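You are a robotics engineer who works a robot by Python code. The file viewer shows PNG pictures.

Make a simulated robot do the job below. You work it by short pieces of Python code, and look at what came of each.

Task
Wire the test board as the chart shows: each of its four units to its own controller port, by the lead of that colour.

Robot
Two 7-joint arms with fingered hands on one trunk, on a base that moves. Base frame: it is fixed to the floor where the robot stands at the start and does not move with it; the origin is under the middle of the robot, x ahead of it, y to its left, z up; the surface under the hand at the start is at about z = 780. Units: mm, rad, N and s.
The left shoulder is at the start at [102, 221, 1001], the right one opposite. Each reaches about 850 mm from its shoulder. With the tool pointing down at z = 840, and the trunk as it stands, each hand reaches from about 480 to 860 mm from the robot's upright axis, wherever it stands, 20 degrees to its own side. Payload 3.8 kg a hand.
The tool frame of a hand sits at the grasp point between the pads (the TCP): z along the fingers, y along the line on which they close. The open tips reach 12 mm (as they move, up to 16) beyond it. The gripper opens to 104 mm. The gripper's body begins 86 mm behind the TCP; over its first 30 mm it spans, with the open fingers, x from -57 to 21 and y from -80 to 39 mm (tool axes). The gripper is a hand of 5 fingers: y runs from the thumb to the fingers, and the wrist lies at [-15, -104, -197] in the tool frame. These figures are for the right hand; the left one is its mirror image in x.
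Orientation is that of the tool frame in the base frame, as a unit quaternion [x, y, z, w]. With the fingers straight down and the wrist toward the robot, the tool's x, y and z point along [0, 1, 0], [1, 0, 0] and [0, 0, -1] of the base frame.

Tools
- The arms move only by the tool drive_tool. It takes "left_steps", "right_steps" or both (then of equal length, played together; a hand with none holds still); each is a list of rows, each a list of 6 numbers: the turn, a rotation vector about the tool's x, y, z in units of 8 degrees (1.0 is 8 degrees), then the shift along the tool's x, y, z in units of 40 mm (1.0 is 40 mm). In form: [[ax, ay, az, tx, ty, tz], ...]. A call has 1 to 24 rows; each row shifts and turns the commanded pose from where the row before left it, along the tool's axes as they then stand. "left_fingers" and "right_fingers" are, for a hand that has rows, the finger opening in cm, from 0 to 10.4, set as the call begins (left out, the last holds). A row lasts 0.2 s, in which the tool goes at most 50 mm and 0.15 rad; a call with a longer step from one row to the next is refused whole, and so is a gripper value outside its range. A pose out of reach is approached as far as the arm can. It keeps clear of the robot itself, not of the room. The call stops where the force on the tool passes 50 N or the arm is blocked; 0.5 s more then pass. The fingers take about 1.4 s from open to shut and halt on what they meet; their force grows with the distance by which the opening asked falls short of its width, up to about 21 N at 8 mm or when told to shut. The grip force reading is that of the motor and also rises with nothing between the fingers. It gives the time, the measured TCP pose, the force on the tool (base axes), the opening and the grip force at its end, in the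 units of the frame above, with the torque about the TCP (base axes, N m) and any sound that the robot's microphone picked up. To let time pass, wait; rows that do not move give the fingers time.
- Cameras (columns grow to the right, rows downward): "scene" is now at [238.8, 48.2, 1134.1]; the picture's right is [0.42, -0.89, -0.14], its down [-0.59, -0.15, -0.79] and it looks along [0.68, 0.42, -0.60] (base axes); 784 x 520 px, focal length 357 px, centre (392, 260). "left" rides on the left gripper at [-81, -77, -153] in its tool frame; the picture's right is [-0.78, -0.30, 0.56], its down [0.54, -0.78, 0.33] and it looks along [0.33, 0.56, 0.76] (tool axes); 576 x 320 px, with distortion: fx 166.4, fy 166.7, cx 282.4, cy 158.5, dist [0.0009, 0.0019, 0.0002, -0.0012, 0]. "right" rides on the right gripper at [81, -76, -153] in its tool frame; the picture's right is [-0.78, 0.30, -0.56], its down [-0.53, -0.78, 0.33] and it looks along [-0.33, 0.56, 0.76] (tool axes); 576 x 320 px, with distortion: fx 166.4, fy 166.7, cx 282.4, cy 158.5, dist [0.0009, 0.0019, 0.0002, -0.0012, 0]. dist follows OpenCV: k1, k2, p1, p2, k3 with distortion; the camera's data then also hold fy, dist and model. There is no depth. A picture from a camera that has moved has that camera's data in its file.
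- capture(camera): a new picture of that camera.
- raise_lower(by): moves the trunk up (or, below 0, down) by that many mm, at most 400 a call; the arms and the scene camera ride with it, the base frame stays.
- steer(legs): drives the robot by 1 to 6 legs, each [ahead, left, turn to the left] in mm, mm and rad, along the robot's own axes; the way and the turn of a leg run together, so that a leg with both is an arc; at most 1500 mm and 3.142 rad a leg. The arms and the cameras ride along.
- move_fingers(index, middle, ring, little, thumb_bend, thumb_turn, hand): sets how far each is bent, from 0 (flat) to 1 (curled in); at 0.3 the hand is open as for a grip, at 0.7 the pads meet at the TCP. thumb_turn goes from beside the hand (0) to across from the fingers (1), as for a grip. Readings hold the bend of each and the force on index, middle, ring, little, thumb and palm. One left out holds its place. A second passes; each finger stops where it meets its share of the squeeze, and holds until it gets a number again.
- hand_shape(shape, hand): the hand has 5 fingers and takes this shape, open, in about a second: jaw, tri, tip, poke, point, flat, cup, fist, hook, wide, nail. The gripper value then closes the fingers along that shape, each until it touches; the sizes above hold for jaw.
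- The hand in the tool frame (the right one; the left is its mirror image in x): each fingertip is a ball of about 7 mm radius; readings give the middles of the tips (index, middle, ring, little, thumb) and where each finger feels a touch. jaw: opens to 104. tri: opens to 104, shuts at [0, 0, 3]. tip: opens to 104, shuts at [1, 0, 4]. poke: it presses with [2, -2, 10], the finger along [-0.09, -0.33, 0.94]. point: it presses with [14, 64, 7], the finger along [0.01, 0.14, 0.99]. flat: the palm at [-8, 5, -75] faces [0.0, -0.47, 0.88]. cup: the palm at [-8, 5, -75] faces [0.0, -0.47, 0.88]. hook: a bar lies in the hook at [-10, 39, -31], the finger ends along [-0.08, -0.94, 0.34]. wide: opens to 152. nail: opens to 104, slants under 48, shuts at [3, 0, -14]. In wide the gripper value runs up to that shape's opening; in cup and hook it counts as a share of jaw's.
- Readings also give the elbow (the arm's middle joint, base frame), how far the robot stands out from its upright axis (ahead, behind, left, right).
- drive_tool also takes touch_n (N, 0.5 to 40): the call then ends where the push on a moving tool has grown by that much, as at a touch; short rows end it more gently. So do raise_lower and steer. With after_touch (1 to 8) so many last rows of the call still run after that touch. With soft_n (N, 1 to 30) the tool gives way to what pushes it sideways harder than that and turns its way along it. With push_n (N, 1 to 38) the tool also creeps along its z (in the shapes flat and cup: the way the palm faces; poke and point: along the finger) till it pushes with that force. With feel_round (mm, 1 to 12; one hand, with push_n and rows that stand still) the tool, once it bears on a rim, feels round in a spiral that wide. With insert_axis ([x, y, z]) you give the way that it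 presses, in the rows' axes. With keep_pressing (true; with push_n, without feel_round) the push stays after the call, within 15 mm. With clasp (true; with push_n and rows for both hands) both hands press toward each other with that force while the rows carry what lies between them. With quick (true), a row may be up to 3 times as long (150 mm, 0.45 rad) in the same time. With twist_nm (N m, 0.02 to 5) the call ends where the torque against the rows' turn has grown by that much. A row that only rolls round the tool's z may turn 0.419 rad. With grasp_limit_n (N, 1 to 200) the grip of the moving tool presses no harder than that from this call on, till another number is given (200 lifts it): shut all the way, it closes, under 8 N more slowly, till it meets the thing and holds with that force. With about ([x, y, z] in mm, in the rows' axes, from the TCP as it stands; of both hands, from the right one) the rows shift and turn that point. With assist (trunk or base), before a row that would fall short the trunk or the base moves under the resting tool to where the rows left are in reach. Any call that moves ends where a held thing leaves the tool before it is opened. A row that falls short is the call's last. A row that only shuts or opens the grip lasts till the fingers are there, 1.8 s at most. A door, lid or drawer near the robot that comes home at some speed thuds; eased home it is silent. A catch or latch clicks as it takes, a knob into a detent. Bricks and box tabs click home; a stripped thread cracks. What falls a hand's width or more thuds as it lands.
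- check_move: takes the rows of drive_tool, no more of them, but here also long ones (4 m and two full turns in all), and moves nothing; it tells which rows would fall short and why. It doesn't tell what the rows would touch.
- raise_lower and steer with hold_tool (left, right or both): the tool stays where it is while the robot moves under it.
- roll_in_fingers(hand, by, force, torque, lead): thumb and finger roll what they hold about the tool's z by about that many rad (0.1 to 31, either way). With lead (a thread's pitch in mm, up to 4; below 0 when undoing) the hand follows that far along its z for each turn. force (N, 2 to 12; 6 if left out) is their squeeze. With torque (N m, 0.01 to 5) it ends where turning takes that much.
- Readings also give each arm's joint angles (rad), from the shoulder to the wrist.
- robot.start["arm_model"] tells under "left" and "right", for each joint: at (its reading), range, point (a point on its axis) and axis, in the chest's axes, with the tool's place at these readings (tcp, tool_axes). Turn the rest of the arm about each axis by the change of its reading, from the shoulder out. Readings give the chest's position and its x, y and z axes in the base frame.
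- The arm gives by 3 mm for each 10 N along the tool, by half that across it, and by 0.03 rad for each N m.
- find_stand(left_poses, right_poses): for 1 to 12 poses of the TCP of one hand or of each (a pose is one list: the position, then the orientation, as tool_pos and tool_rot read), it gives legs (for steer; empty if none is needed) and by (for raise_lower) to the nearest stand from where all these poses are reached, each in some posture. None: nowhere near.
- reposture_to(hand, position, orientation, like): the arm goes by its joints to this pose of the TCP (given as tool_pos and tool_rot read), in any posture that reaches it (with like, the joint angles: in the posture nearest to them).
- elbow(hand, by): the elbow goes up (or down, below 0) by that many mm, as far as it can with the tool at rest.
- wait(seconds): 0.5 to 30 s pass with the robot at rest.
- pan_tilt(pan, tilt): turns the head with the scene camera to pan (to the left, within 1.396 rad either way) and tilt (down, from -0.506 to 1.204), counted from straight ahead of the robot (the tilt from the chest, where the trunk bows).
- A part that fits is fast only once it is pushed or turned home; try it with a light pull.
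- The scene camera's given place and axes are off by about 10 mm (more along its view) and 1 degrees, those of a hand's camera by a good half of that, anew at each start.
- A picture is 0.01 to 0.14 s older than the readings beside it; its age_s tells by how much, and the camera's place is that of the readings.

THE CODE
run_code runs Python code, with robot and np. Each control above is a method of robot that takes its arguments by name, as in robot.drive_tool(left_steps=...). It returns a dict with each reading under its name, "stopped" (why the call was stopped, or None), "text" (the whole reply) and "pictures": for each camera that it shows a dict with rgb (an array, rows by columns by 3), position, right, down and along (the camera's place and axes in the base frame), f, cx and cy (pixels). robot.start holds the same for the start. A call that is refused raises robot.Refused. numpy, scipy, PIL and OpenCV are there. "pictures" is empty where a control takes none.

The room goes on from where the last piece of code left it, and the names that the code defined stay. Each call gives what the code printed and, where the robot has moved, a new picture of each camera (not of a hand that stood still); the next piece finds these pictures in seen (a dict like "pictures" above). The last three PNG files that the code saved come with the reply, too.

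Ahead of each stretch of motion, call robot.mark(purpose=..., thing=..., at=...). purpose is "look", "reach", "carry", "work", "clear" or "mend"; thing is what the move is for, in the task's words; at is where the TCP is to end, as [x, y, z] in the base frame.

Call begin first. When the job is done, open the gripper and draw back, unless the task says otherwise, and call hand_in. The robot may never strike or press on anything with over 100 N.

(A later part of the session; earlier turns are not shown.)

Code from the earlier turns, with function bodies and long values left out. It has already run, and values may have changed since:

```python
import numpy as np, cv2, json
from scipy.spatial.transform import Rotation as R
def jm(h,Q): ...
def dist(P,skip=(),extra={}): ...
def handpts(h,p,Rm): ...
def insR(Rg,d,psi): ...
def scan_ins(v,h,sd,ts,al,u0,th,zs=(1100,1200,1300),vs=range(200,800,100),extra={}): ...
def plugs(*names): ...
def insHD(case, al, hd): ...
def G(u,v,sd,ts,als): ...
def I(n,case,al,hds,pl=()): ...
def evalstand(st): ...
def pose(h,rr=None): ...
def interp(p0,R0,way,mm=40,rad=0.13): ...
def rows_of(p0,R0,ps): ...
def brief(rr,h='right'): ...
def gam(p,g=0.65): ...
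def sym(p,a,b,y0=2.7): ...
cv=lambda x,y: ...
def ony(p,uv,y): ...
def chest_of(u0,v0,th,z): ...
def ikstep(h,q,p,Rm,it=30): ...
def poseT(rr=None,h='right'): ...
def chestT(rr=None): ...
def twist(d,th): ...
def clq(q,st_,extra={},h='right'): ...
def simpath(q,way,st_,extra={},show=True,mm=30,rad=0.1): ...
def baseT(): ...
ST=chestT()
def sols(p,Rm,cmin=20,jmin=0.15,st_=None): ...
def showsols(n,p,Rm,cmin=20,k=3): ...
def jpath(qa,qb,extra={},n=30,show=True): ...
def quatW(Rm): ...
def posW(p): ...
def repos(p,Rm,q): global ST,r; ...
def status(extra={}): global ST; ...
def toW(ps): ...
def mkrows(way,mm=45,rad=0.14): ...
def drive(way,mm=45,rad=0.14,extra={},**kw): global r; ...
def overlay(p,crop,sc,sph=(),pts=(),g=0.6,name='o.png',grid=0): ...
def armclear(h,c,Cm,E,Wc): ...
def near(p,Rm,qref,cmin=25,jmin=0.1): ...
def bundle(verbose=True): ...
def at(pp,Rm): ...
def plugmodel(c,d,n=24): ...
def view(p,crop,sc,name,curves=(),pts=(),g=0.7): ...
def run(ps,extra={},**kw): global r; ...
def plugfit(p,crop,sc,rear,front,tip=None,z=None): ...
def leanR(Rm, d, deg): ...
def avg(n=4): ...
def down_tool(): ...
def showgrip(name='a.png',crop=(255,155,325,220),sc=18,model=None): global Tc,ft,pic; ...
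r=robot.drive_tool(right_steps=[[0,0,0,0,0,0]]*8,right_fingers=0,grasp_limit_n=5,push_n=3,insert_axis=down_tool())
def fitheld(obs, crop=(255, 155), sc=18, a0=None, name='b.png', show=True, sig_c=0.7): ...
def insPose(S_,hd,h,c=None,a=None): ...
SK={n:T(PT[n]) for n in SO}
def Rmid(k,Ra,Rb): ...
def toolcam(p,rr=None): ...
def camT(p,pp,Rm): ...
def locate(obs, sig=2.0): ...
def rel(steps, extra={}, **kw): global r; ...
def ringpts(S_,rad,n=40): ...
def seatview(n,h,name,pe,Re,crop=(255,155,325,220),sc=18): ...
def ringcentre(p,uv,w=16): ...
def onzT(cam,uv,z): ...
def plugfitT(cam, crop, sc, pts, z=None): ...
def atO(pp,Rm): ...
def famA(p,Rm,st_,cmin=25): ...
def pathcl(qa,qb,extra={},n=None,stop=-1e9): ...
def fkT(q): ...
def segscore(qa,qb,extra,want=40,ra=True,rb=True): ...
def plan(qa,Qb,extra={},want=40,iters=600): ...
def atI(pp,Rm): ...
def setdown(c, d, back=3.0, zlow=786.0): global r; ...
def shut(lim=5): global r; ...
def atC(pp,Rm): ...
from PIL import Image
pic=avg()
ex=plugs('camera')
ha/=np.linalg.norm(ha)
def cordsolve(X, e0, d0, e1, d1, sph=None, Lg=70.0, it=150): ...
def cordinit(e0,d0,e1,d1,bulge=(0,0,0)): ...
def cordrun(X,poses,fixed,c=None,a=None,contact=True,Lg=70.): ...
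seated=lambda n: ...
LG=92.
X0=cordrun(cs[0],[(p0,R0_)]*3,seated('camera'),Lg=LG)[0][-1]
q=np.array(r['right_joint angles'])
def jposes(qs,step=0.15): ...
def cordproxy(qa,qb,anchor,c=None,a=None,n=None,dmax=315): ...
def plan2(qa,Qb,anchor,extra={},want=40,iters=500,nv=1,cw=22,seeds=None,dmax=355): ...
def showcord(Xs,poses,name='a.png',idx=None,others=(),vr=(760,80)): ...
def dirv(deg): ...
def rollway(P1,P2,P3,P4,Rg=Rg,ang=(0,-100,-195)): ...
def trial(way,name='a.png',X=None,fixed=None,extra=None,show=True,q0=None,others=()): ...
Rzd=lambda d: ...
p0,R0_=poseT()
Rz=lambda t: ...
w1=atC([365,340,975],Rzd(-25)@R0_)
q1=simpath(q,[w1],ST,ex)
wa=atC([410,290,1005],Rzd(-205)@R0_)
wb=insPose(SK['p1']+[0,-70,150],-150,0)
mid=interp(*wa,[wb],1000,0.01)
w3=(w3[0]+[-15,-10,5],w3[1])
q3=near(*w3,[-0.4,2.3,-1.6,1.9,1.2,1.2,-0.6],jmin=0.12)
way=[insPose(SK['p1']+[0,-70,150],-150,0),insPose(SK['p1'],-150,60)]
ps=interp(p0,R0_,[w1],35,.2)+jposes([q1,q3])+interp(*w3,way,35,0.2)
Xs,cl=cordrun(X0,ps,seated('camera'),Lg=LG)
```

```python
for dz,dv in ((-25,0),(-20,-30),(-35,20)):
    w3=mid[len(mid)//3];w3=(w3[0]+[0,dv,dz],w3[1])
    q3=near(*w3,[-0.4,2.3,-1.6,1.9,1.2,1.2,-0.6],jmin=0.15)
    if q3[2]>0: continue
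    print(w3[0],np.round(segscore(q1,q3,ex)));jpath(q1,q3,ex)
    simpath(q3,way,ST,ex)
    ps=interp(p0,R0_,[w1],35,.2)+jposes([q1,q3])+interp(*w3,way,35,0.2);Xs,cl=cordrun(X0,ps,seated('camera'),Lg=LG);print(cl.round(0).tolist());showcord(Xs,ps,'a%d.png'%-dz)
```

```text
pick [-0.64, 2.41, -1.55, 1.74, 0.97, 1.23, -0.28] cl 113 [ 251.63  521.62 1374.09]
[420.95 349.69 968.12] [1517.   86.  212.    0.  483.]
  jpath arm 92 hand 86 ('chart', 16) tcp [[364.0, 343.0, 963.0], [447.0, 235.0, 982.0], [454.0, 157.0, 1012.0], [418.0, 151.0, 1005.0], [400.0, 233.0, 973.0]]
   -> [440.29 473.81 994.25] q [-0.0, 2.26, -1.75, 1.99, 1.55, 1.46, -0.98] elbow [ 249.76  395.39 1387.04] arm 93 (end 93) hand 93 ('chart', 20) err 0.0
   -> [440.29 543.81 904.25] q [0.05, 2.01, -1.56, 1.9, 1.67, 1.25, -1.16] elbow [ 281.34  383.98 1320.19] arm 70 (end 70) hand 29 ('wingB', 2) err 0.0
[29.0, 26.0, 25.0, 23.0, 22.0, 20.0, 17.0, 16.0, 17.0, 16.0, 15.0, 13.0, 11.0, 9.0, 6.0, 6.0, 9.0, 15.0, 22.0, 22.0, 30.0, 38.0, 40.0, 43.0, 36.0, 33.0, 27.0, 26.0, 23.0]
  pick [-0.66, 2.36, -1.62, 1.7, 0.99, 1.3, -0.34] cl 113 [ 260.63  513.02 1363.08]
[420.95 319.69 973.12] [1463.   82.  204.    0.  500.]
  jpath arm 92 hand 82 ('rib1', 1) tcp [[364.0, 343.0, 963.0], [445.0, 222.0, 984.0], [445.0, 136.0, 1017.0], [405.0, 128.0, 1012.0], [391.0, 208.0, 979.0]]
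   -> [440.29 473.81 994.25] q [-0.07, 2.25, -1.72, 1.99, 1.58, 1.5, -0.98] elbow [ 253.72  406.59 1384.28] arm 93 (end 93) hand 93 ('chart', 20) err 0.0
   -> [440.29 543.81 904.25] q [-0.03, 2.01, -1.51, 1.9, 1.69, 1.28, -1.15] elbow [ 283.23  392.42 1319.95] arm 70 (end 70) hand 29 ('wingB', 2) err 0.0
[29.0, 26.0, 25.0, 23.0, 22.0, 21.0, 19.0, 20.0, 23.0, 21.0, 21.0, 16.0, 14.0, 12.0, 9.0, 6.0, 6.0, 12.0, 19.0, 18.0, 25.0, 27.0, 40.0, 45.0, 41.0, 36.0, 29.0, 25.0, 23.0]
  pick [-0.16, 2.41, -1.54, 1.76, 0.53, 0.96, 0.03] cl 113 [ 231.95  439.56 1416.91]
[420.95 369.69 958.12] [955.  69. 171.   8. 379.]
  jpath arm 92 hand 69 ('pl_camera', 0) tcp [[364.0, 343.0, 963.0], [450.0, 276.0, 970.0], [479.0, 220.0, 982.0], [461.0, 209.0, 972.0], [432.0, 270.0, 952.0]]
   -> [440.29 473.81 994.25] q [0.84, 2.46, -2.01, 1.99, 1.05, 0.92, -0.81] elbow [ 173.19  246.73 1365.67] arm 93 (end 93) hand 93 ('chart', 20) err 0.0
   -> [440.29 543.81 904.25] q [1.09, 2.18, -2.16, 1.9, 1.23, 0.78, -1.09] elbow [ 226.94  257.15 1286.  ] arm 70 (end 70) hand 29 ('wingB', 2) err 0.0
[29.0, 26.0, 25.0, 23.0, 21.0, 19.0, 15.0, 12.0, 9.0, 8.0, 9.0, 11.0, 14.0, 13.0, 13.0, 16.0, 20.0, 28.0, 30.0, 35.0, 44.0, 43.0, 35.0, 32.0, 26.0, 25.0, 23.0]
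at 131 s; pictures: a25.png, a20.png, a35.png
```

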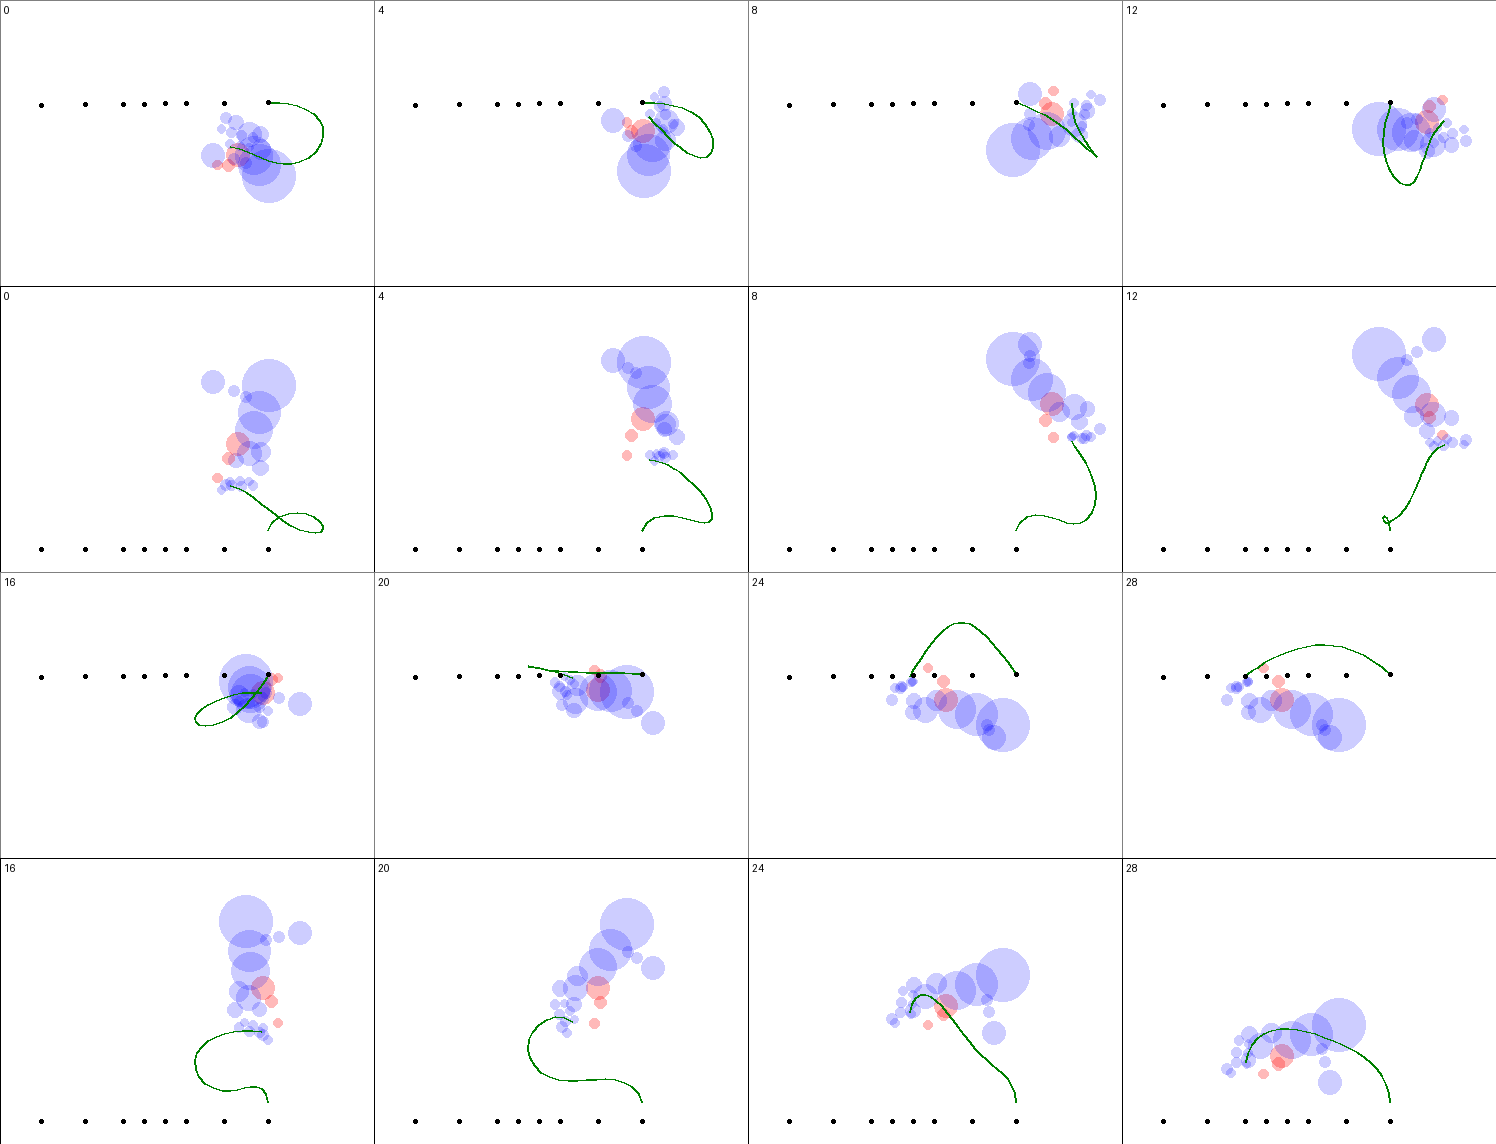

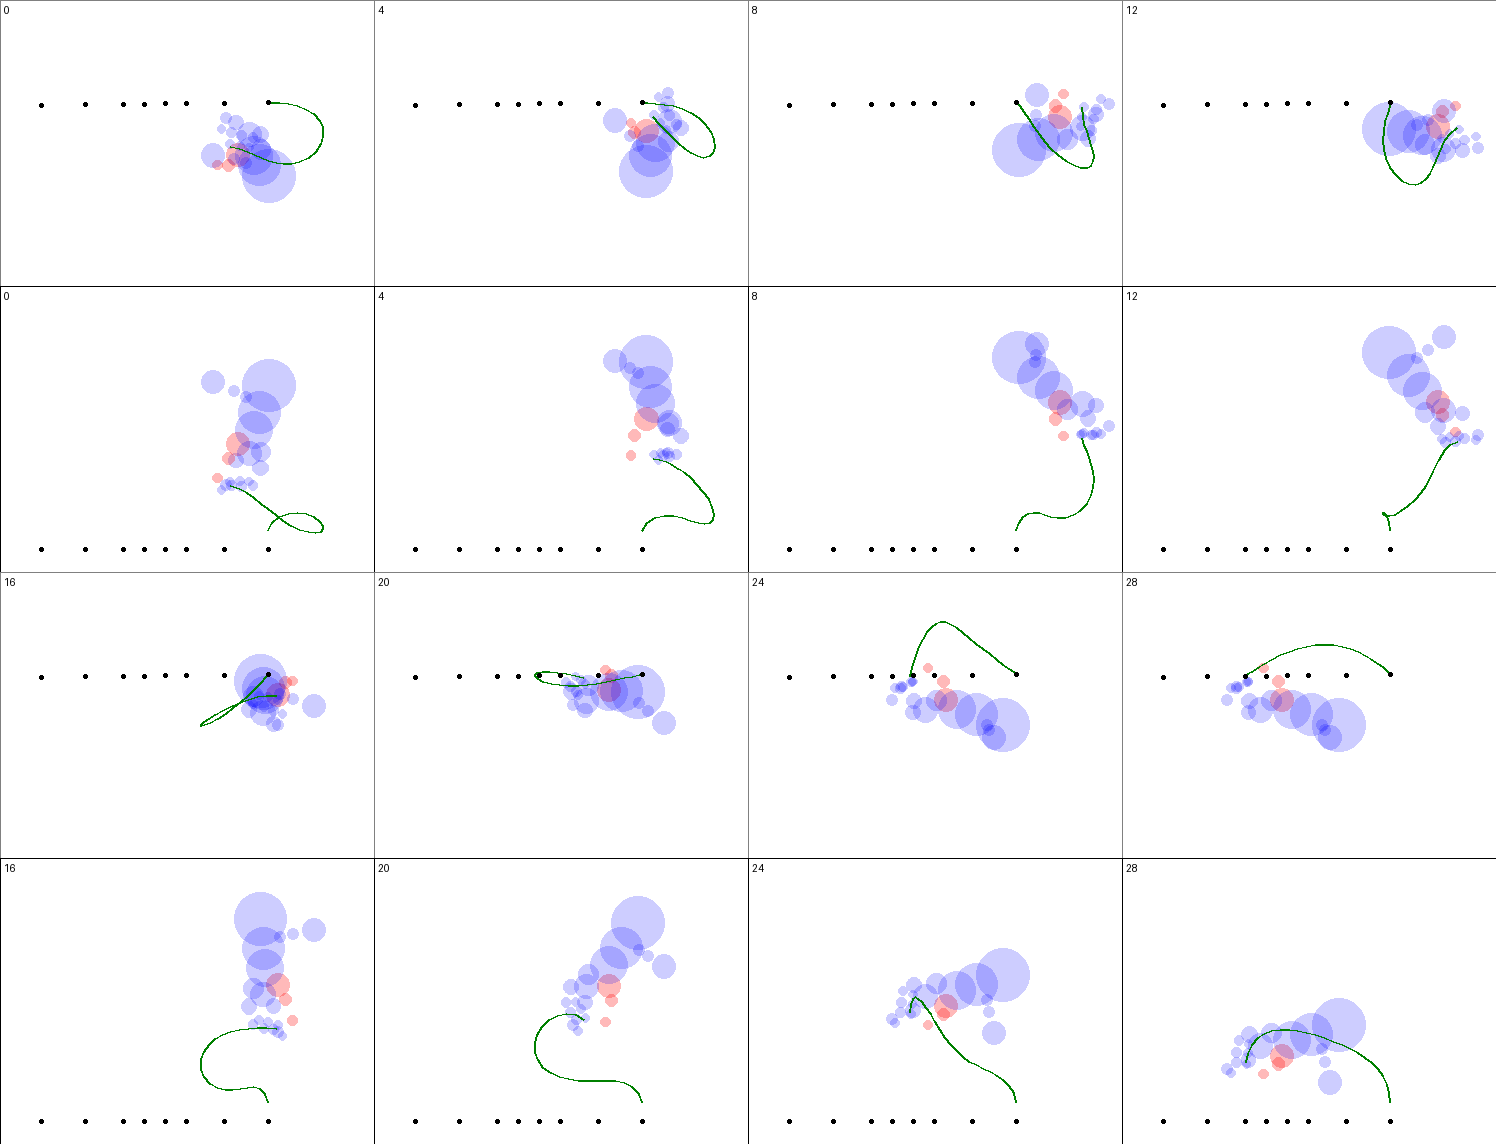

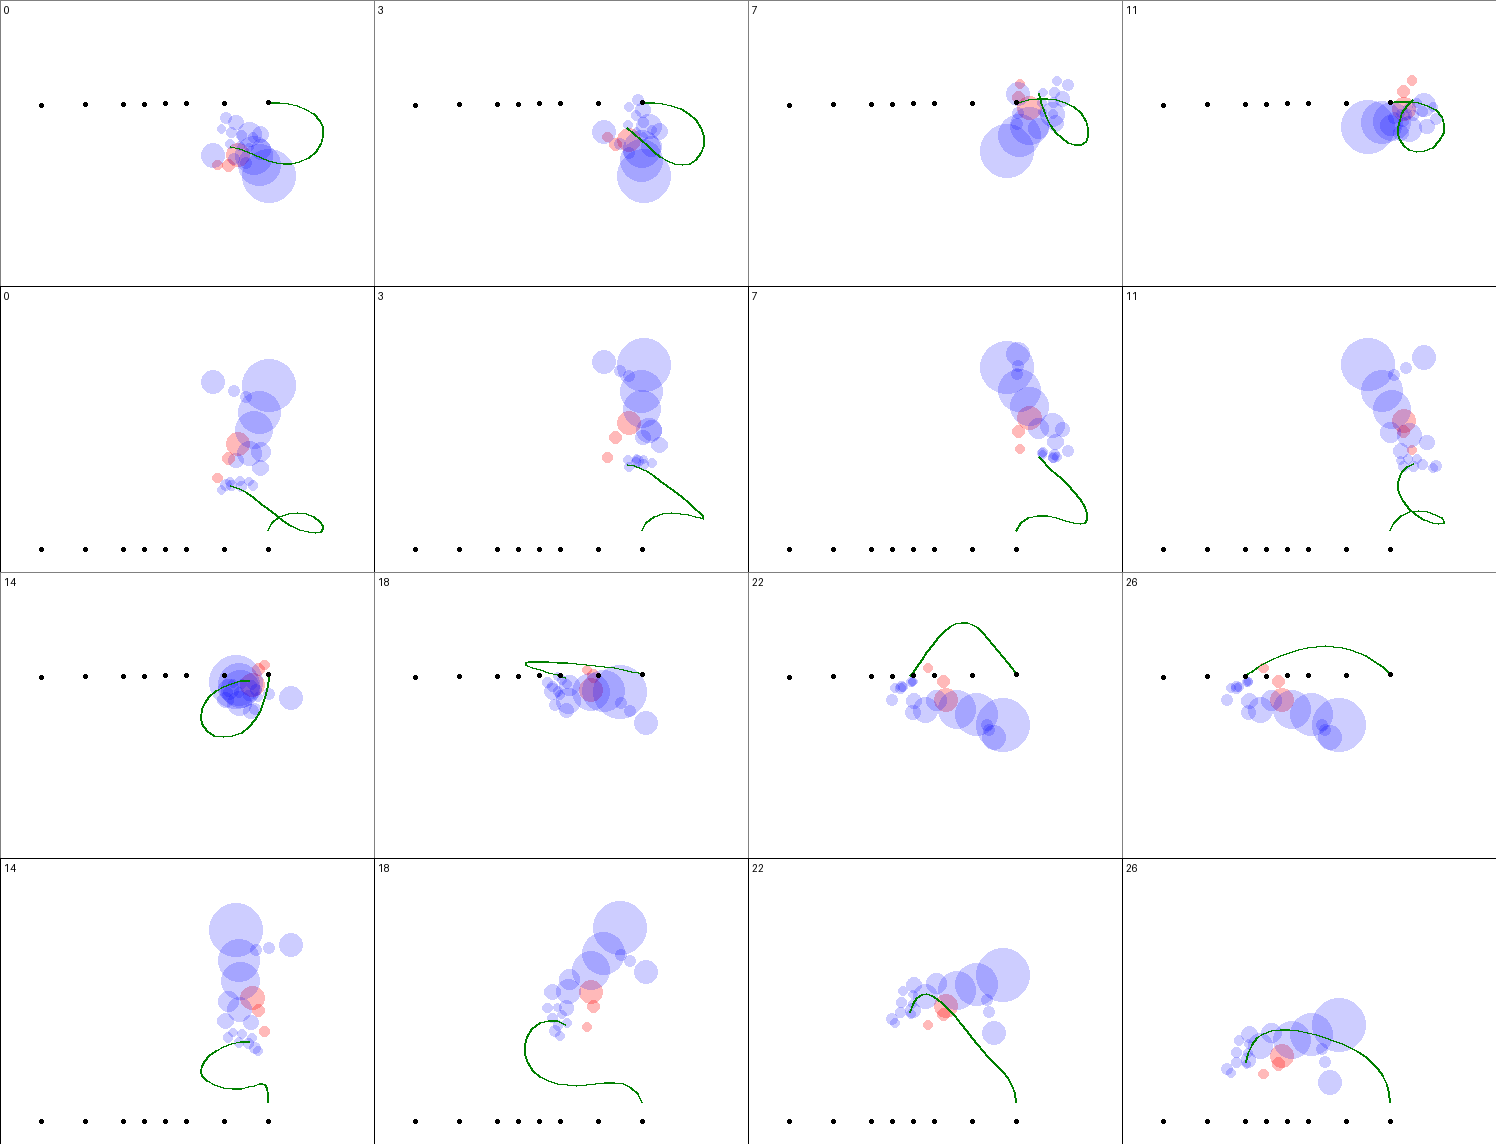

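```python
w3=mid[len(mid)//3];w3=(w3[0]+[0,-10,-25],w3[1])
q3=near(*w3,[-0.4,2.3,-1.6,1.9,1.2,1.2,-0.6],jmin=0.15);assert q3[2]<0
w2=fkT(q1+(q3-q1)*0.2)
q2=simpath(q,[w1,w2],ST,ex);print(np.round(segscore(q2,q3,ex)));jpath(q2,q3,ex)
robot.mark(purpose='carry',thing='green lead, second plug, to port 1',at=posW(insPose(SK['p1'],-150,-13)[0]))
run(interp(p0,R0_,[w1,w2],30,0.1),extra=ex)
```

```text
pick [-0.62, 2.39, -1.57, 1.72, 0.96, 1.24, -0.29] cl 113 [ 254.27  515.11 1372.96]
   -> [363.81 342.94 962.55] q [-0.51, 2.4, -1.75, 2.2, -1.38, -1.02, -1.24] elbow [ 247.14  495.72 1391.16] arm 69 (end 92) hand 69 ('chart', 20) err 0.0
   -> [445.13 235.84 980.71] q [-0.59, 2.4, -1.7, 2.1, -0.92, -0.6, -1.01] elbow [ 251.57  507.25 1380.71] arm 94 (end 116) hand 89 ('chart', 16) err 0.0
[768.  92. 108.   3. 355.]
  jpath arm 113 hand 92 ('rib1', 1) tcp [[445.0, 236.0, 981.0], [459.0, 165.0, 1009.0], [435.0, 135.0, 1016.0], [405.0, 162.0, 995.0], [400.0, 244.0, 969.0]]
stop: None t 134.2 tcpT [446.77 235.29 980.7 ] z-axis [0.32, 0.26, -0.91] F [ 0.44 -0.9  -0.4 ] w 4.0 grip 6.0 [6.1, 0.1, 0.1, 0.1, 6.0, 0.1]
   q [-0.567, 2.398, -1.705, 2.105, -0.909, -0.586, -1.026] elbow [ 250.73  505.21 1381.4 ] armcl 115 hand 110 ('pl_camera', 3) chest [-212.78  459.01 1226.4 ]
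   ['stops so far: 1']
   pinch [443.45 233.02 995.35] err [ 1.65 -0.55 -0.01] rot 0.006
at 134 s; pictures: scene, right
```

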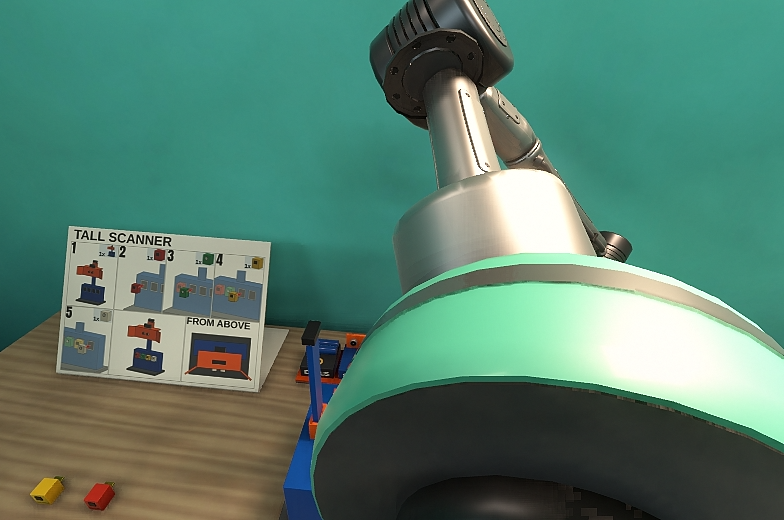

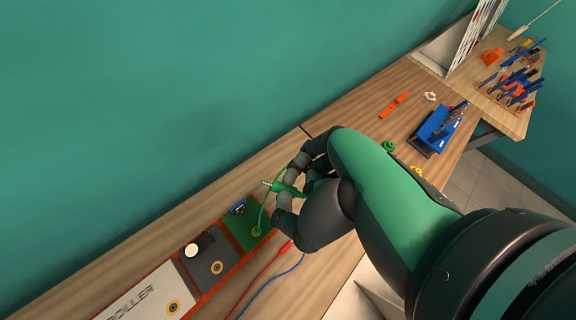

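```python
print(r['right_touch'],r['right_fingertips'])
repos(*w3,q3)
print(r['right_touch'],r['right_fingertips'])
```

```text
[[2.9, 2.9, -11.0], None, None, None, [2.7, -7.3, -11.8]] [[2.9, 8.4, -12.5], [-9.1, -2.8, -59.3], [-24.5, -4.0, -64.8], [-36.5, -4.9, -71.0], [2.6, -13.1, -15.1]]
Traceback (most recent call last):
  File "code103", line 2, in <module>
    repos(*w3,q3)
    ~~~~~^^^^^^^^
  File "code24", line 5, in repos
    r=robot.reposture_to(hand='right',position=posW(p),orientation=quatW(Rm),like=[float(x) for x in q]);status()
Refused: it found no way there; nothing moved
at 134 s; pictures: scene
```

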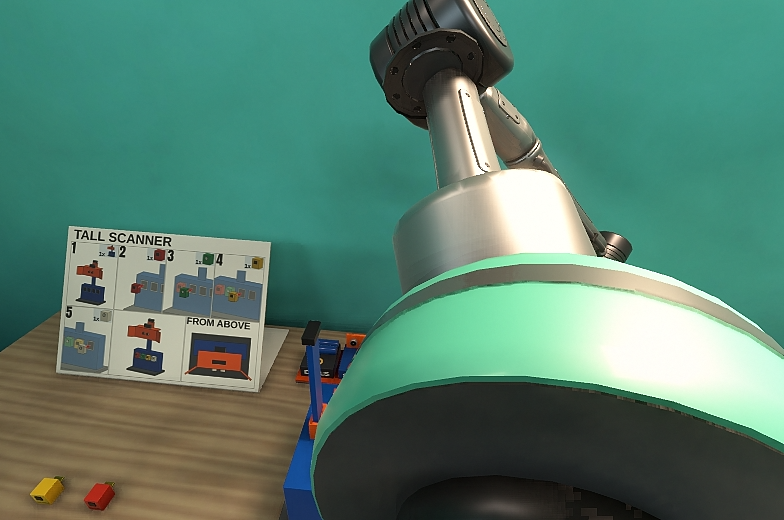

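```python
q=np.array(r['right_joint angles']);p0,R0_=poseT()
n=22;pj=[fkT(q+(q3-q)*k/n) for k in range(1,n+1)]
rows=rows_of(p0,R0_,pj);print(np.abs(np.array(rows)).max(0),[round(np.linalg.norm(x[:3])*8/57.3,3) for x in np.array(rows)])
qq=q
for w in pj:
    qq=simpath(qq,[w],ST,ex,show=False);print(qq.round(2).tolist())
print(robot.check_move(right_steps=rows)['text'])
```

```text
[0.58 0.37 0.91 0.66 0.43 0.2 ] [np.float64(0.131), np.float64(0.131), np.float64(0.131), np.float64(0.132), np.float64(0.132), np.float64(0.132), np.float64(0.132), np.float64(0.132), np.float64(0.132), np.float64(0.132), np.float64(0.132), np.float64(0.131), np.float64(0.13), np.float64(0.13), np.float64(0.129), np.float64(0.128), np.float64(0.127), np.float64(0.126), np.float64(0.125), np.float64(0.124), np.float64(0.123), np.float64(0.122)]
[-0.58, 2.4, -1.69, 2.09, -0.83, -0.51, -0.98]
[-0.6, 2.4, -1.69, 2.07, -0.75, -0.43, -0.93]
[-0.61, 2.39, -1.68, 2.05, -0.69, -0.35, -0.87]
[-0.61, 2.39, -1.67, 2.04, -0.62, -0.27, -0.82]
[-0.61, 2.39, -1.67, 2.02, -0.57, -0.18, -0.76]
[-0.6, 2.4, -1.66, 2.0, -0.51, -0.09, -0.7]
[-0.59, 2.4, -1.66, 1.98, -0.46, -0.01, -0.65]
[-0.57, 2.4, -1.66, 1.97, -0.4, 0.08, -0.59]
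[-0.54, 2.4, -1.66, 1.95, -0.35, 0.17, -0.54]
[-0.52, 2.4, -1.66, 1.93, -0.29, 0.25, -0.49]
[-0.49, 2.4, -1.66, 1.91, -0.24, 0.33, -0.44]
[-0.46, 2.4, -1.66, 1.9, -0.18, 0.41, -0.39]
[-0.43, 2.4, -1.66, 1.88, -0.12, 0.49, -0.34]
[-0.39, 2.41, -1.66, 1.86, -0.06, 0.56, -0.3]
[-0.36, 2.41, -1.66, 1.85, 0.0, 0.63, -0.25]
[-0.32, 2.41, -1.66, 1.83, 0.06, 0.69, -0.2]
[-0.28, 2.41, -1.66, 1.81, 0.12, 0.75, -0.16]
[-0.23, 2.41, -1.66, 1.79, 0.18, 0.81, -0.11]
[-0.19, 2.41, -1.66, 1.78, 0.25, 0.86, -0.07]
[-0.14, 2.41, -1.65, 1.76, 0.31, 0.9, -0.03]
[-0.09, 2.41, -1.65, 1.74, 0.37, 0.95, 0.01]
[-0.04, 2.41, -1.64, 1.72, 0.43, 0.99, 0.04]
every row is in reach
right fingertips at the last pose, as now bent (base frame): [[758.0, 402.0, 976.0], [757.0, 412.0, 1025.0], [763.0, 426.0, 1032.0], [767.0, 437.0, 1039.0], [776.0, 395.0, 986.0]]
at 134 s; pictures: scene
```

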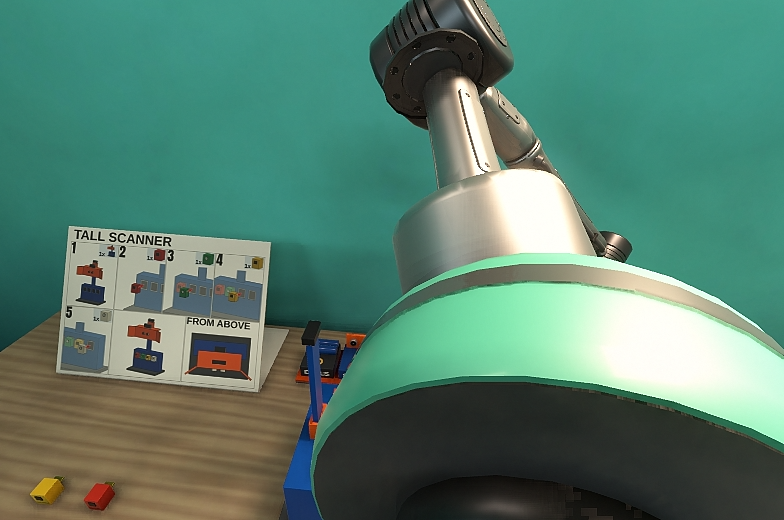

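```python
run(pj,extra=ex)
print(r['right_touch'],r['right_fingertips'])
q=np.array(r['right_joint angles'])
way=[insPose(SK['p1']+[0,-75,140],-150,0),insPose(SK['p1'],-150,45)]
simpath(q,way,ST,ex)
```

```text
stop: None t 139.0 tcpT [423.69 340.42 968.3 ] z-axis [0.33, -0.13, -0.93] F [-0.41 -0.53 -0.9 ] w 4.0 grip 5.8 [5.8, 0.0, 0.0, 0.0, 5.5, 0.1]
   q [-0.047, 2.409, -1.634, 1.723, 0.426, 0.986, 0.051] elbow [ 226.67  413.82 1421.  ] armcl 112 hand 112 ('wall', 20) chest [-213.09  458.97 1226.4 ]
   ['stops so far: 1']
   pinch [417.89 340.14 982.34] err [2.31 0.93 0.21] rot 0.008
[[2.9, 3.8, -11.2], None, None, None, [2.8, -6.8, -10.5]] [[2.9, 8.4, -12.5], [-9.1, -2.8, -59.3], [-24.5, -4.0, -64.8], [-36.5, -4.9, -71.0], [3.2, -13.0, -14.8]]
   -> [440.29 468.81 984.25] q [0.99, 2.49, -2.06, 1.97, 0.92, 0.85, -0.76] elbow [ 161.17  224.28 1344.31] arm 91 (end 91) hand 91 ('chart', 20) err 0.0
   -> [440.29 543.81 889.25] q [1.31, 2.22, -2.28, 1.87, 1.09, 0.69, -1.04] elbow [ 213.51  235.75 1256.16] arm 61 (end 61) hand 20 ('wingB', 2) err 0.0
at 139 s; pictures: scene, right
```

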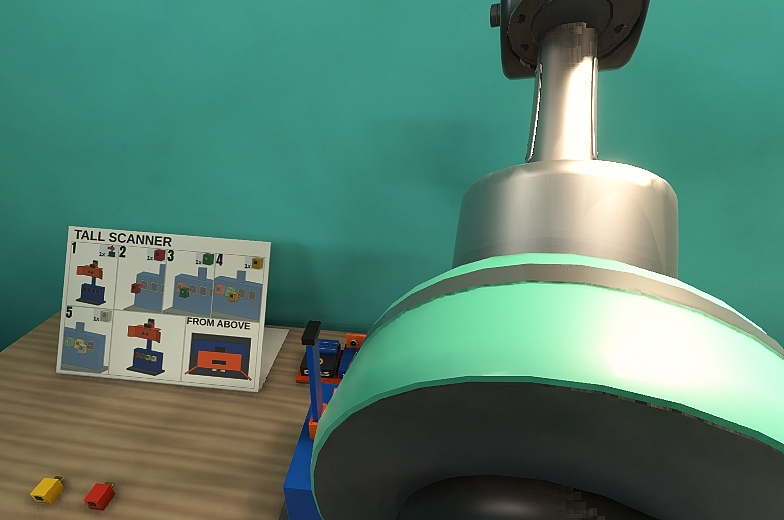

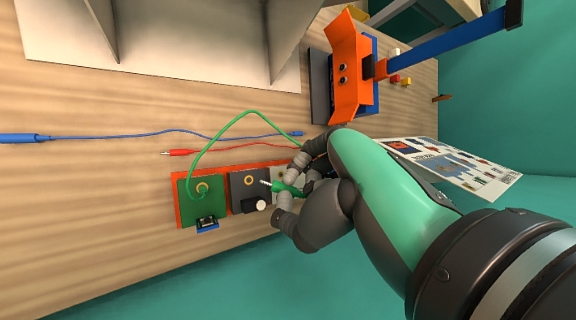

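```python
def allclear(p,Rm,extra={},k=4):
    P,rad=handpts('right',p,Rm);D=dist(P,extra=extra);return sorted([(round(float((d-rad).min()),1),n,int((d-rad).argmin())) for n,d in D.items()])[:k]
for hd in (-140,-145,-150,-155,-160):
    print(hd,[allclear(*insPose(SK['p1'],hd,h),ex,3) for h in (8,-13)])
for hd in (-145,-150):
    simpath(q,[insPose(SK['p1']+[10,-75,125],hd,0),insPose(SK['p1']+[5,-10,0],hd,50),insPose(SK['p1'],hd,10),insPose(SK['p1'],hd,-13)],ST,ex)
showgrip('a.png',(250,155,320,220))
```

```text
-140 [[(23.1, 'wingB', 2), (25.3, 'board', 3), (35.9, 'table', 17)], [(4.3, 'board', 3), (14.9, 'table', 17), (23.1, 'wingB', 2)]]
-145 [[(19.4, 'wingB', 2), (25.3, 'board', 3), (35.9, 'table', 17)], [(4.3, 'board', 3), (14.9, 'table', 17), (19.4, 'wingB', 2)]]
-150 [[(17.0, 'wingB', 2), (25.3, 'board', 3), (35.9, 'table', 17)], [(4.3, 'board', 3), (14.9, 'table', 17), (17.0, 'wingB', 2)]]
-155 [[(15.9, 'wingB', 2), (25.3, 'board', 3), (35.9, 'table', 17)], [(4.3, 'board', 3), (14.9, 'table', 17), (15.9, 'wingB', 2)]]
-160 [[(13.4, 'wingB', 13), (25.3, 'board', 3), (35.9, 'table', 17)], [(4.3, 'board', 3), (13.2, 'wingB', 13), (14.9, 'table', 17)]]
   -> [449.55 469.64 969.25] q [0.95, 2.38, -2.08, 1.84, 0.89, 0.97, -0.74] elbow [ 188.16  239.93 1335.14] arm 109 (end 109) hand 96 ('pl_camera', 17) err 0.0
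   -> [444.55 534.64 894.25] q [1.17, 2.16, -2.23, 1.79, 1.03, 0.83, -0.95] elbow [ 227.93  254.11 1272.65] arm 81 (end 81) hand 33 ('wingB', 2) err 0.0
   -> [439.55 544.64 854.25] q [1.29, 2.05, -2.39, 1.71, 1.11, 0.86, -1.04] elbow [ 244.84  269.36 1243.57] arm 72 (end 72) hand 19 ('wingB', 2) err 0.0
   -> [439.55 544.64 831.25] q [1.36, 1.98, -2.51, 1.65, 1.16, 0.91, -1.07] elbow [ 254.95  282.46 1227.76] arm 69 (end 69) hand 4 ('board', 3) err 0.0
   -> [450.29 468.81 969.25] q [1.01, 2.43, -2.09, 1.91, 0.94, 0.86, -0.78] elbow [ 174.78  227.86 1332.58] arm 95 (end 95) hand 98 ('chart', 20) err 0.0
   -> [445.29 533.81 894.25] q [1.26, 2.22, -2.26, 1.85, 1.08, 0.73, -1.01] elbow [ 214.07  237.74 1264.44] arm 67 (end 67) hand 30 ('wingB', 2) err 0.0
   -> [440.29 543.81 854.25] q [1.4, 2.13, -2.43, 1.77, 1.15, 0.76, -1.11] elbow [ 229.88  250.44 1234.56] arm 57 (end 57) hand 17 ('wingB', 2) err 0.0
   -> [440.29 543.81 831.25] q [1.45, 2.05, -2.54, 1.71, 1.22, 0.82, -1.15] elbow [ 242.87  265.71 1221.83] arm 55 (end 55) hand 4 ('board', 3) err 0.0
tips [  2.9   8.4 -12.5] [  3.2 -13.  -14.8] dist 21.5 {'right_touch': [[2.9, 3.8, -11.2], None, None, None, [2.8, -6.8, -10.5]]}
at 139 s; pictures: a.png
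```

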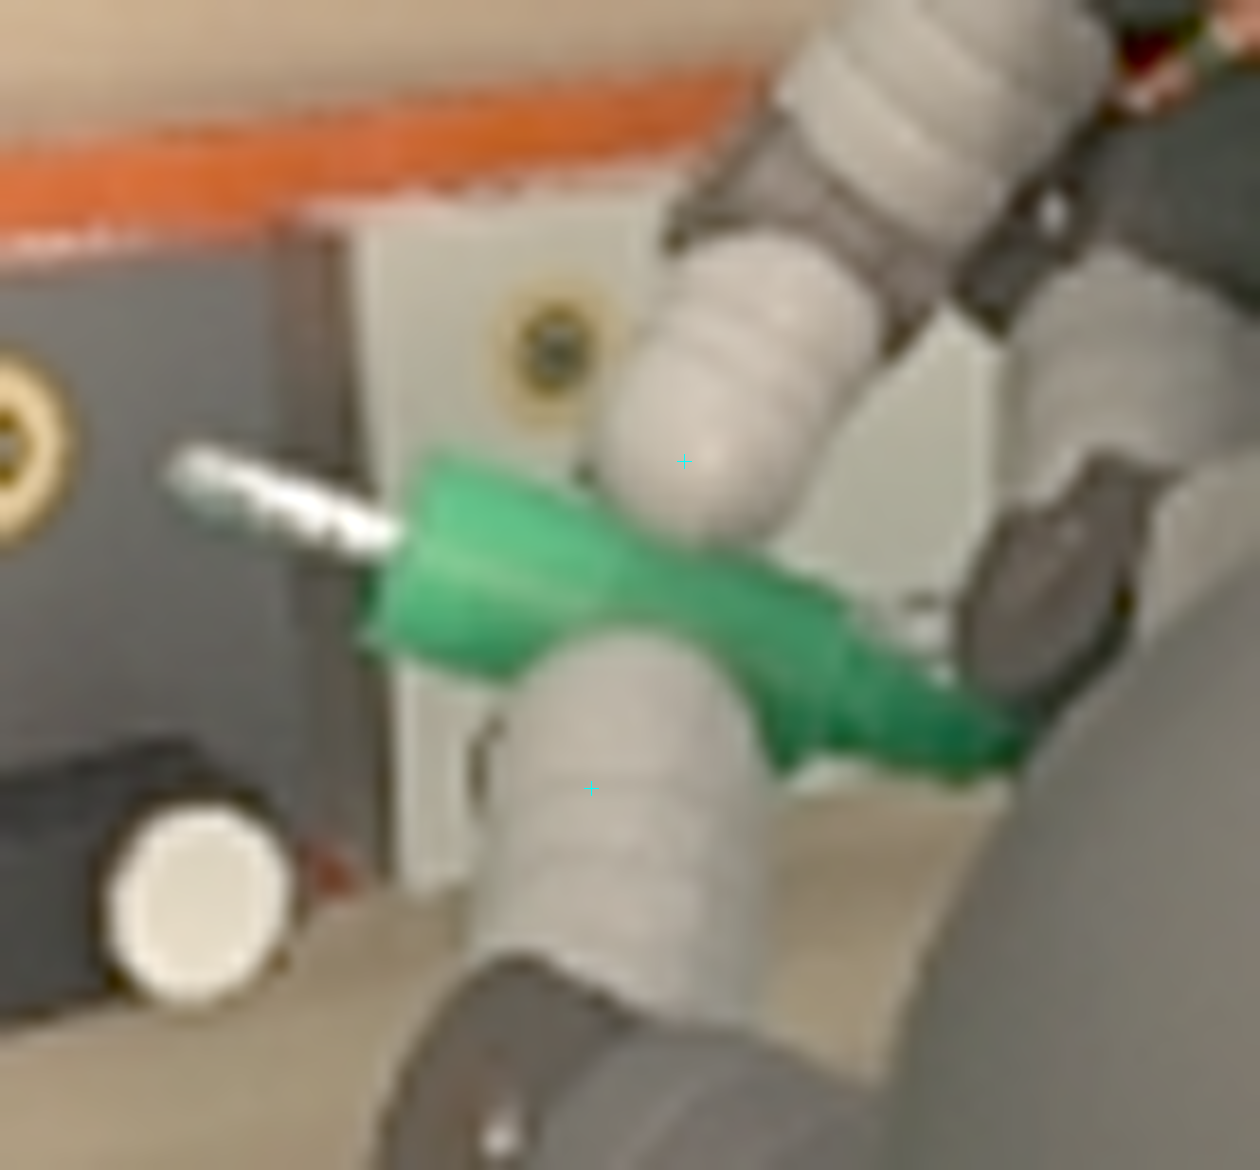

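```python
c_,a_=fitheld({25.5:(172,466),12.5:(403,546),-12.5:(826,684),-22.5:(1005,748)},crop=(250,155),a0=ha,show=False)
hc=c_;hd=-145
p0,R0_=poseT()
way=[insPose(SK['p1']+[10,-75,125],hd,0),insPose(SK['p1']+[5,-10,0],hd,55),insPose(SK['p1'],hd,30)]
ps=interp(p0,R0_,way[:2],30,0.11)+interp(*way[1],way[2:],12,0.1);print(len(ps))
print(robot.check_move(right_steps=rows_of(p0,R0_,ps))['text'])
run(ps,extra=ex)
```

```text
centre [  3.56  -1.97 -11.51] axis [0.882, -0.022, 0.471] alpha 28.1 tip [25.6  -2.52  0.27] +- [1.13 1.26 2.67] contact [  2.85  -1.5  -10.85] cost 8.1
17
every row is in reach
right fingertips at the last pose, as now bent (base frame): [[732.0, 600.0, 876.0], [715.0, 566.0, 907.0], [717.0, 566.0, 924.0], [718.0, 564.0, 937.0], [746.0, 584.0, 877.0]]
stop: None t 143.1 tcpT [435.95 542.08 871.1 ] z-axis [0.74, 0.53, -0.42] F [ 0.93 -4.66  0.  ] w 3.1 grip 12.7 [14.3, 0.0, 0.0, 0.1, 13.1, 0.0]
   q [1.211, 2.108, -2.299, 1.78, 1.082, 0.841, -1.018] elbow [ 234.71  260.07 1259.7 ] armcl 74 hand 18 ('wingB', 2) chest [-210.97  458.86 1225.2 ]
   ['stops so far: 1']
   pinch [424.48 533.06 875.33] err [-3.25 -2.05 -3.47] rot 0.007
at 143 s; pictures: scene, right
```

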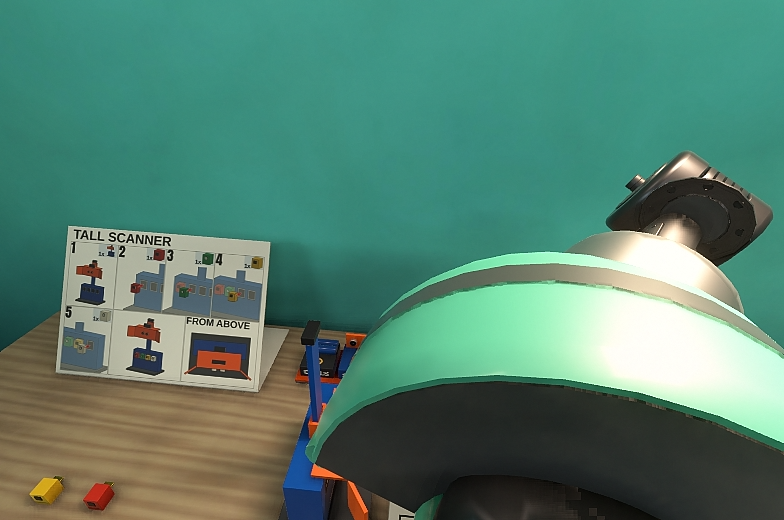

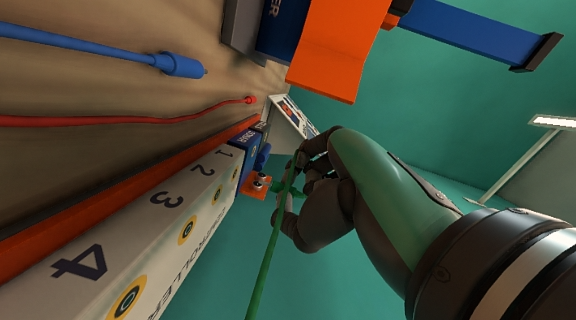

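```python
showgrip('a.png',(240,135,330,235),sc=12)
im=Image.fromarray(pic['rgb'].astype(np.uint8))
im.crop((150,80,480,320)).resize((1320,960),Image.LANCZOS).point(lambda v:int(255*(v/255)**0.55)).save('r.png')
print(r['right_torque'],r['right_ft_force'])
p0,R0_=poseT();print('socket in tool',R0_.T@(SK['camera']+[0,0,45]-p0))
```

```text
tips [  5.2   7.1 -13.6] [  2.3 -12.7 -14.8] dist 20.0 {'right_touch': [[1.9, 3.5, -9.1], None, None, None, [4.5, -8.0, -10.3]]}
[0.0, -0.02, 0.17] [1.8, -4.4, 0.0]
socket in tool [  62.68 -222.53 -141.43]
at 148 s; pictures: a.png, r.png
```

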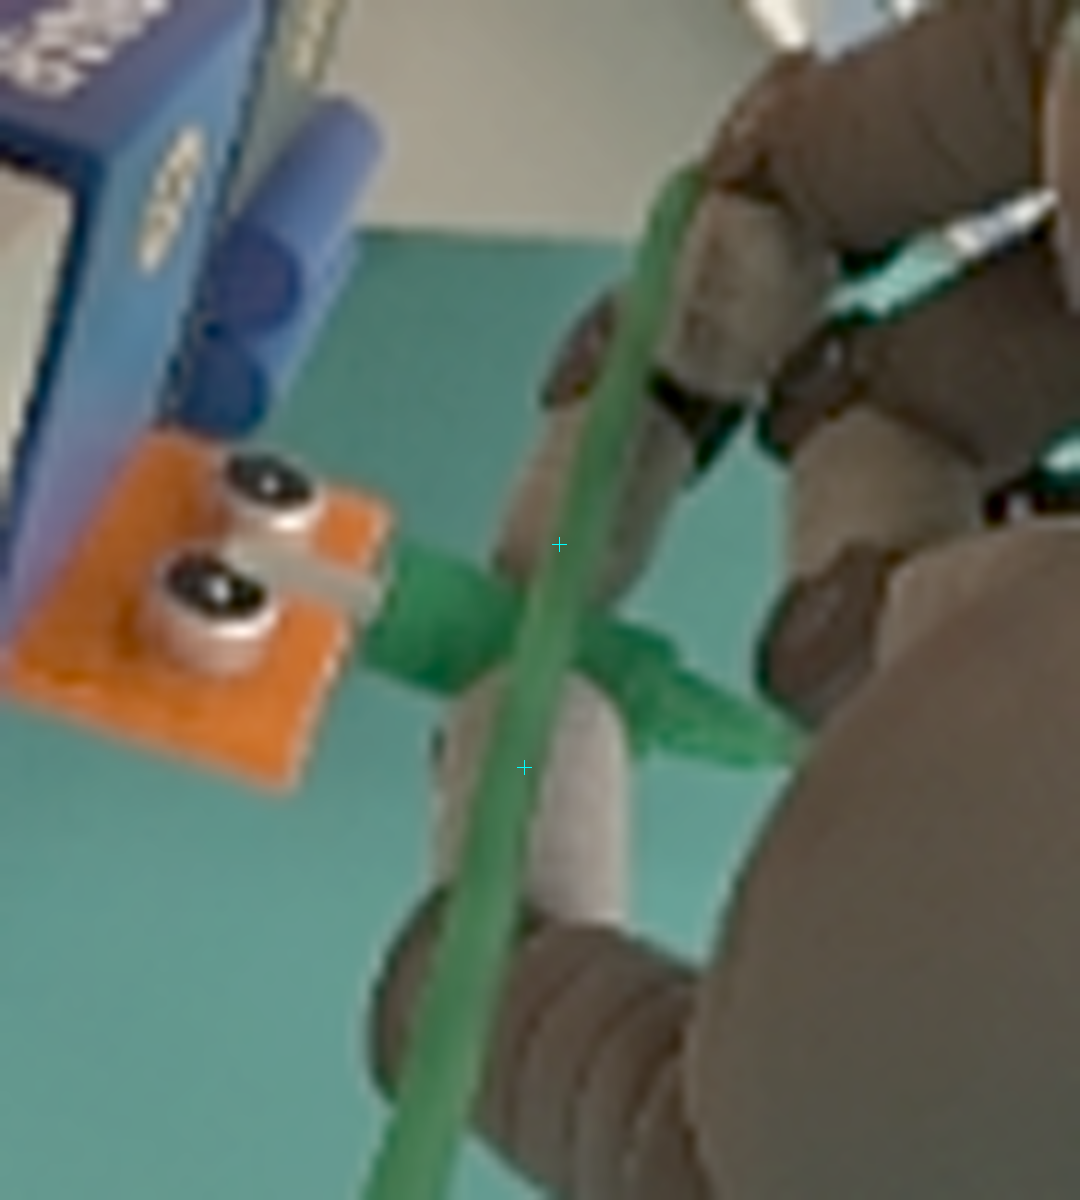

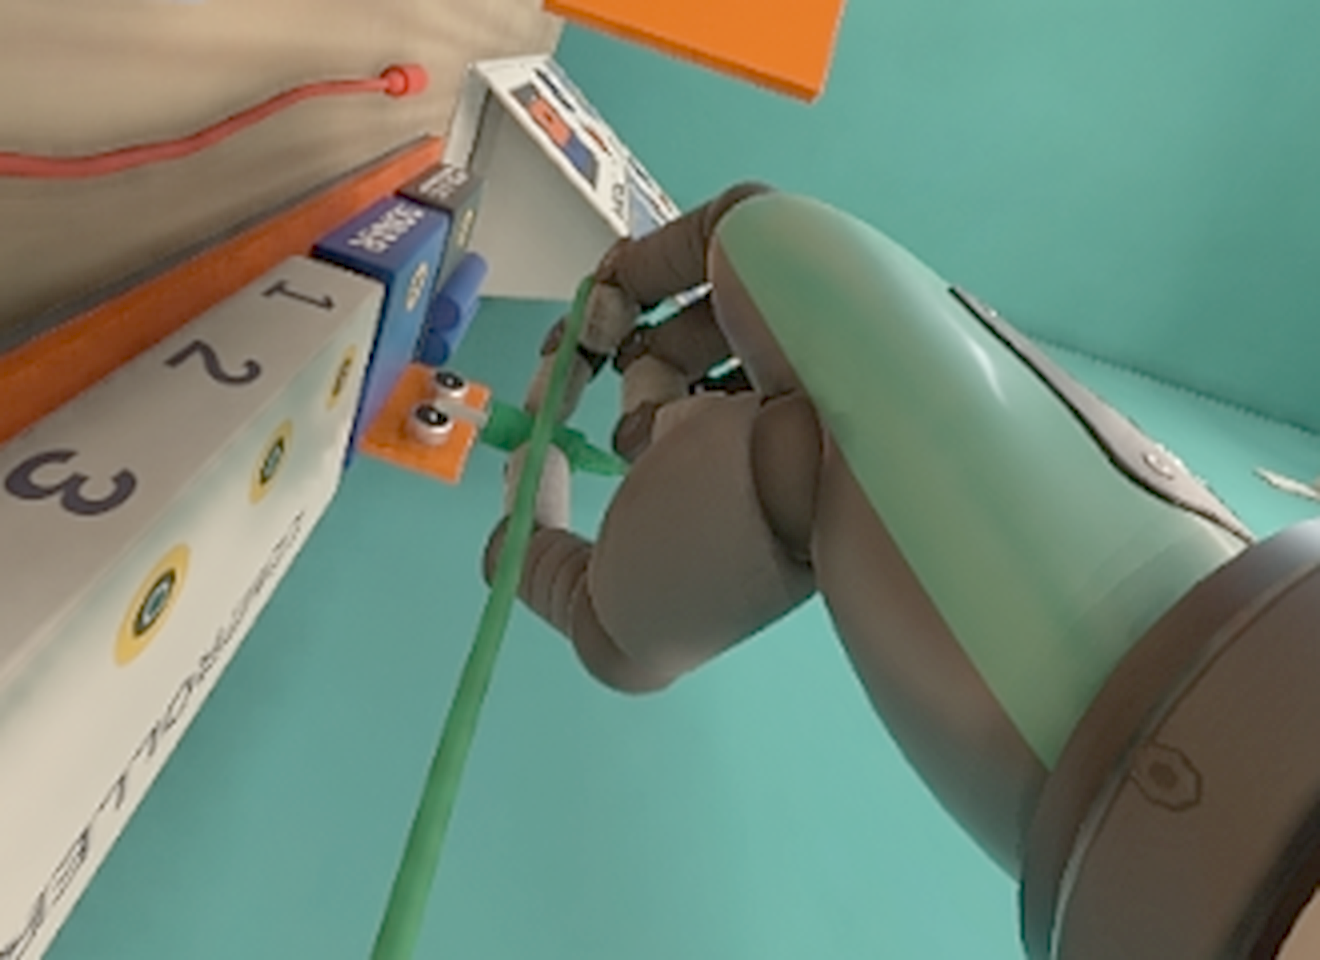

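```python
robot.mark(purpose='mend',thing='green lead, cord caught on the index finger',at=posW(np.array([420,340,1000.])))
rel([(0,-8,8),(0,-14,14),(0,-18,18)],extra=ex)
print(r['right_touch'],r['right_fingertips'])
```

```text
stop: None t 149.6 tcpT [435.73 504.74 912.5 ] z-axis [0.74, 0.52, -0.43] F [ 0.59  0.4  -1.5 ] w 3.3 grip 5.7 [7.1, 0.0, 0.0, 0.1, 6.6, 0.0]
   q [1.077, 2.244, -2.197, 1.838, 0.988, 0.892, -0.908] elbow [ 213.37  245.67 1295.2 ] armcl 82 hand 43 ('wingB', 1) chest [-212.07  458.47 1226.1 ]
   ['stops so far: 1']
   moved [ -0.22 -37.34  41.4 ] tip z 888.1 touch [[2.2, 3.1, -10.3], None, None, None, [2.4, -7.6, -10.6]]
[[2.2, 3.1, -10.3], None, None, None, [2.4, -7.6, -10.6]] [[4.1, 8.6, -13.6], [-9.1, -2.8, -59.3], [-24.5, -4.0, -64.8], [-36.5, -4.9, -71.0], [2.3, -12.7, -14.8]]
at 150 s; pictures: scene, right
```

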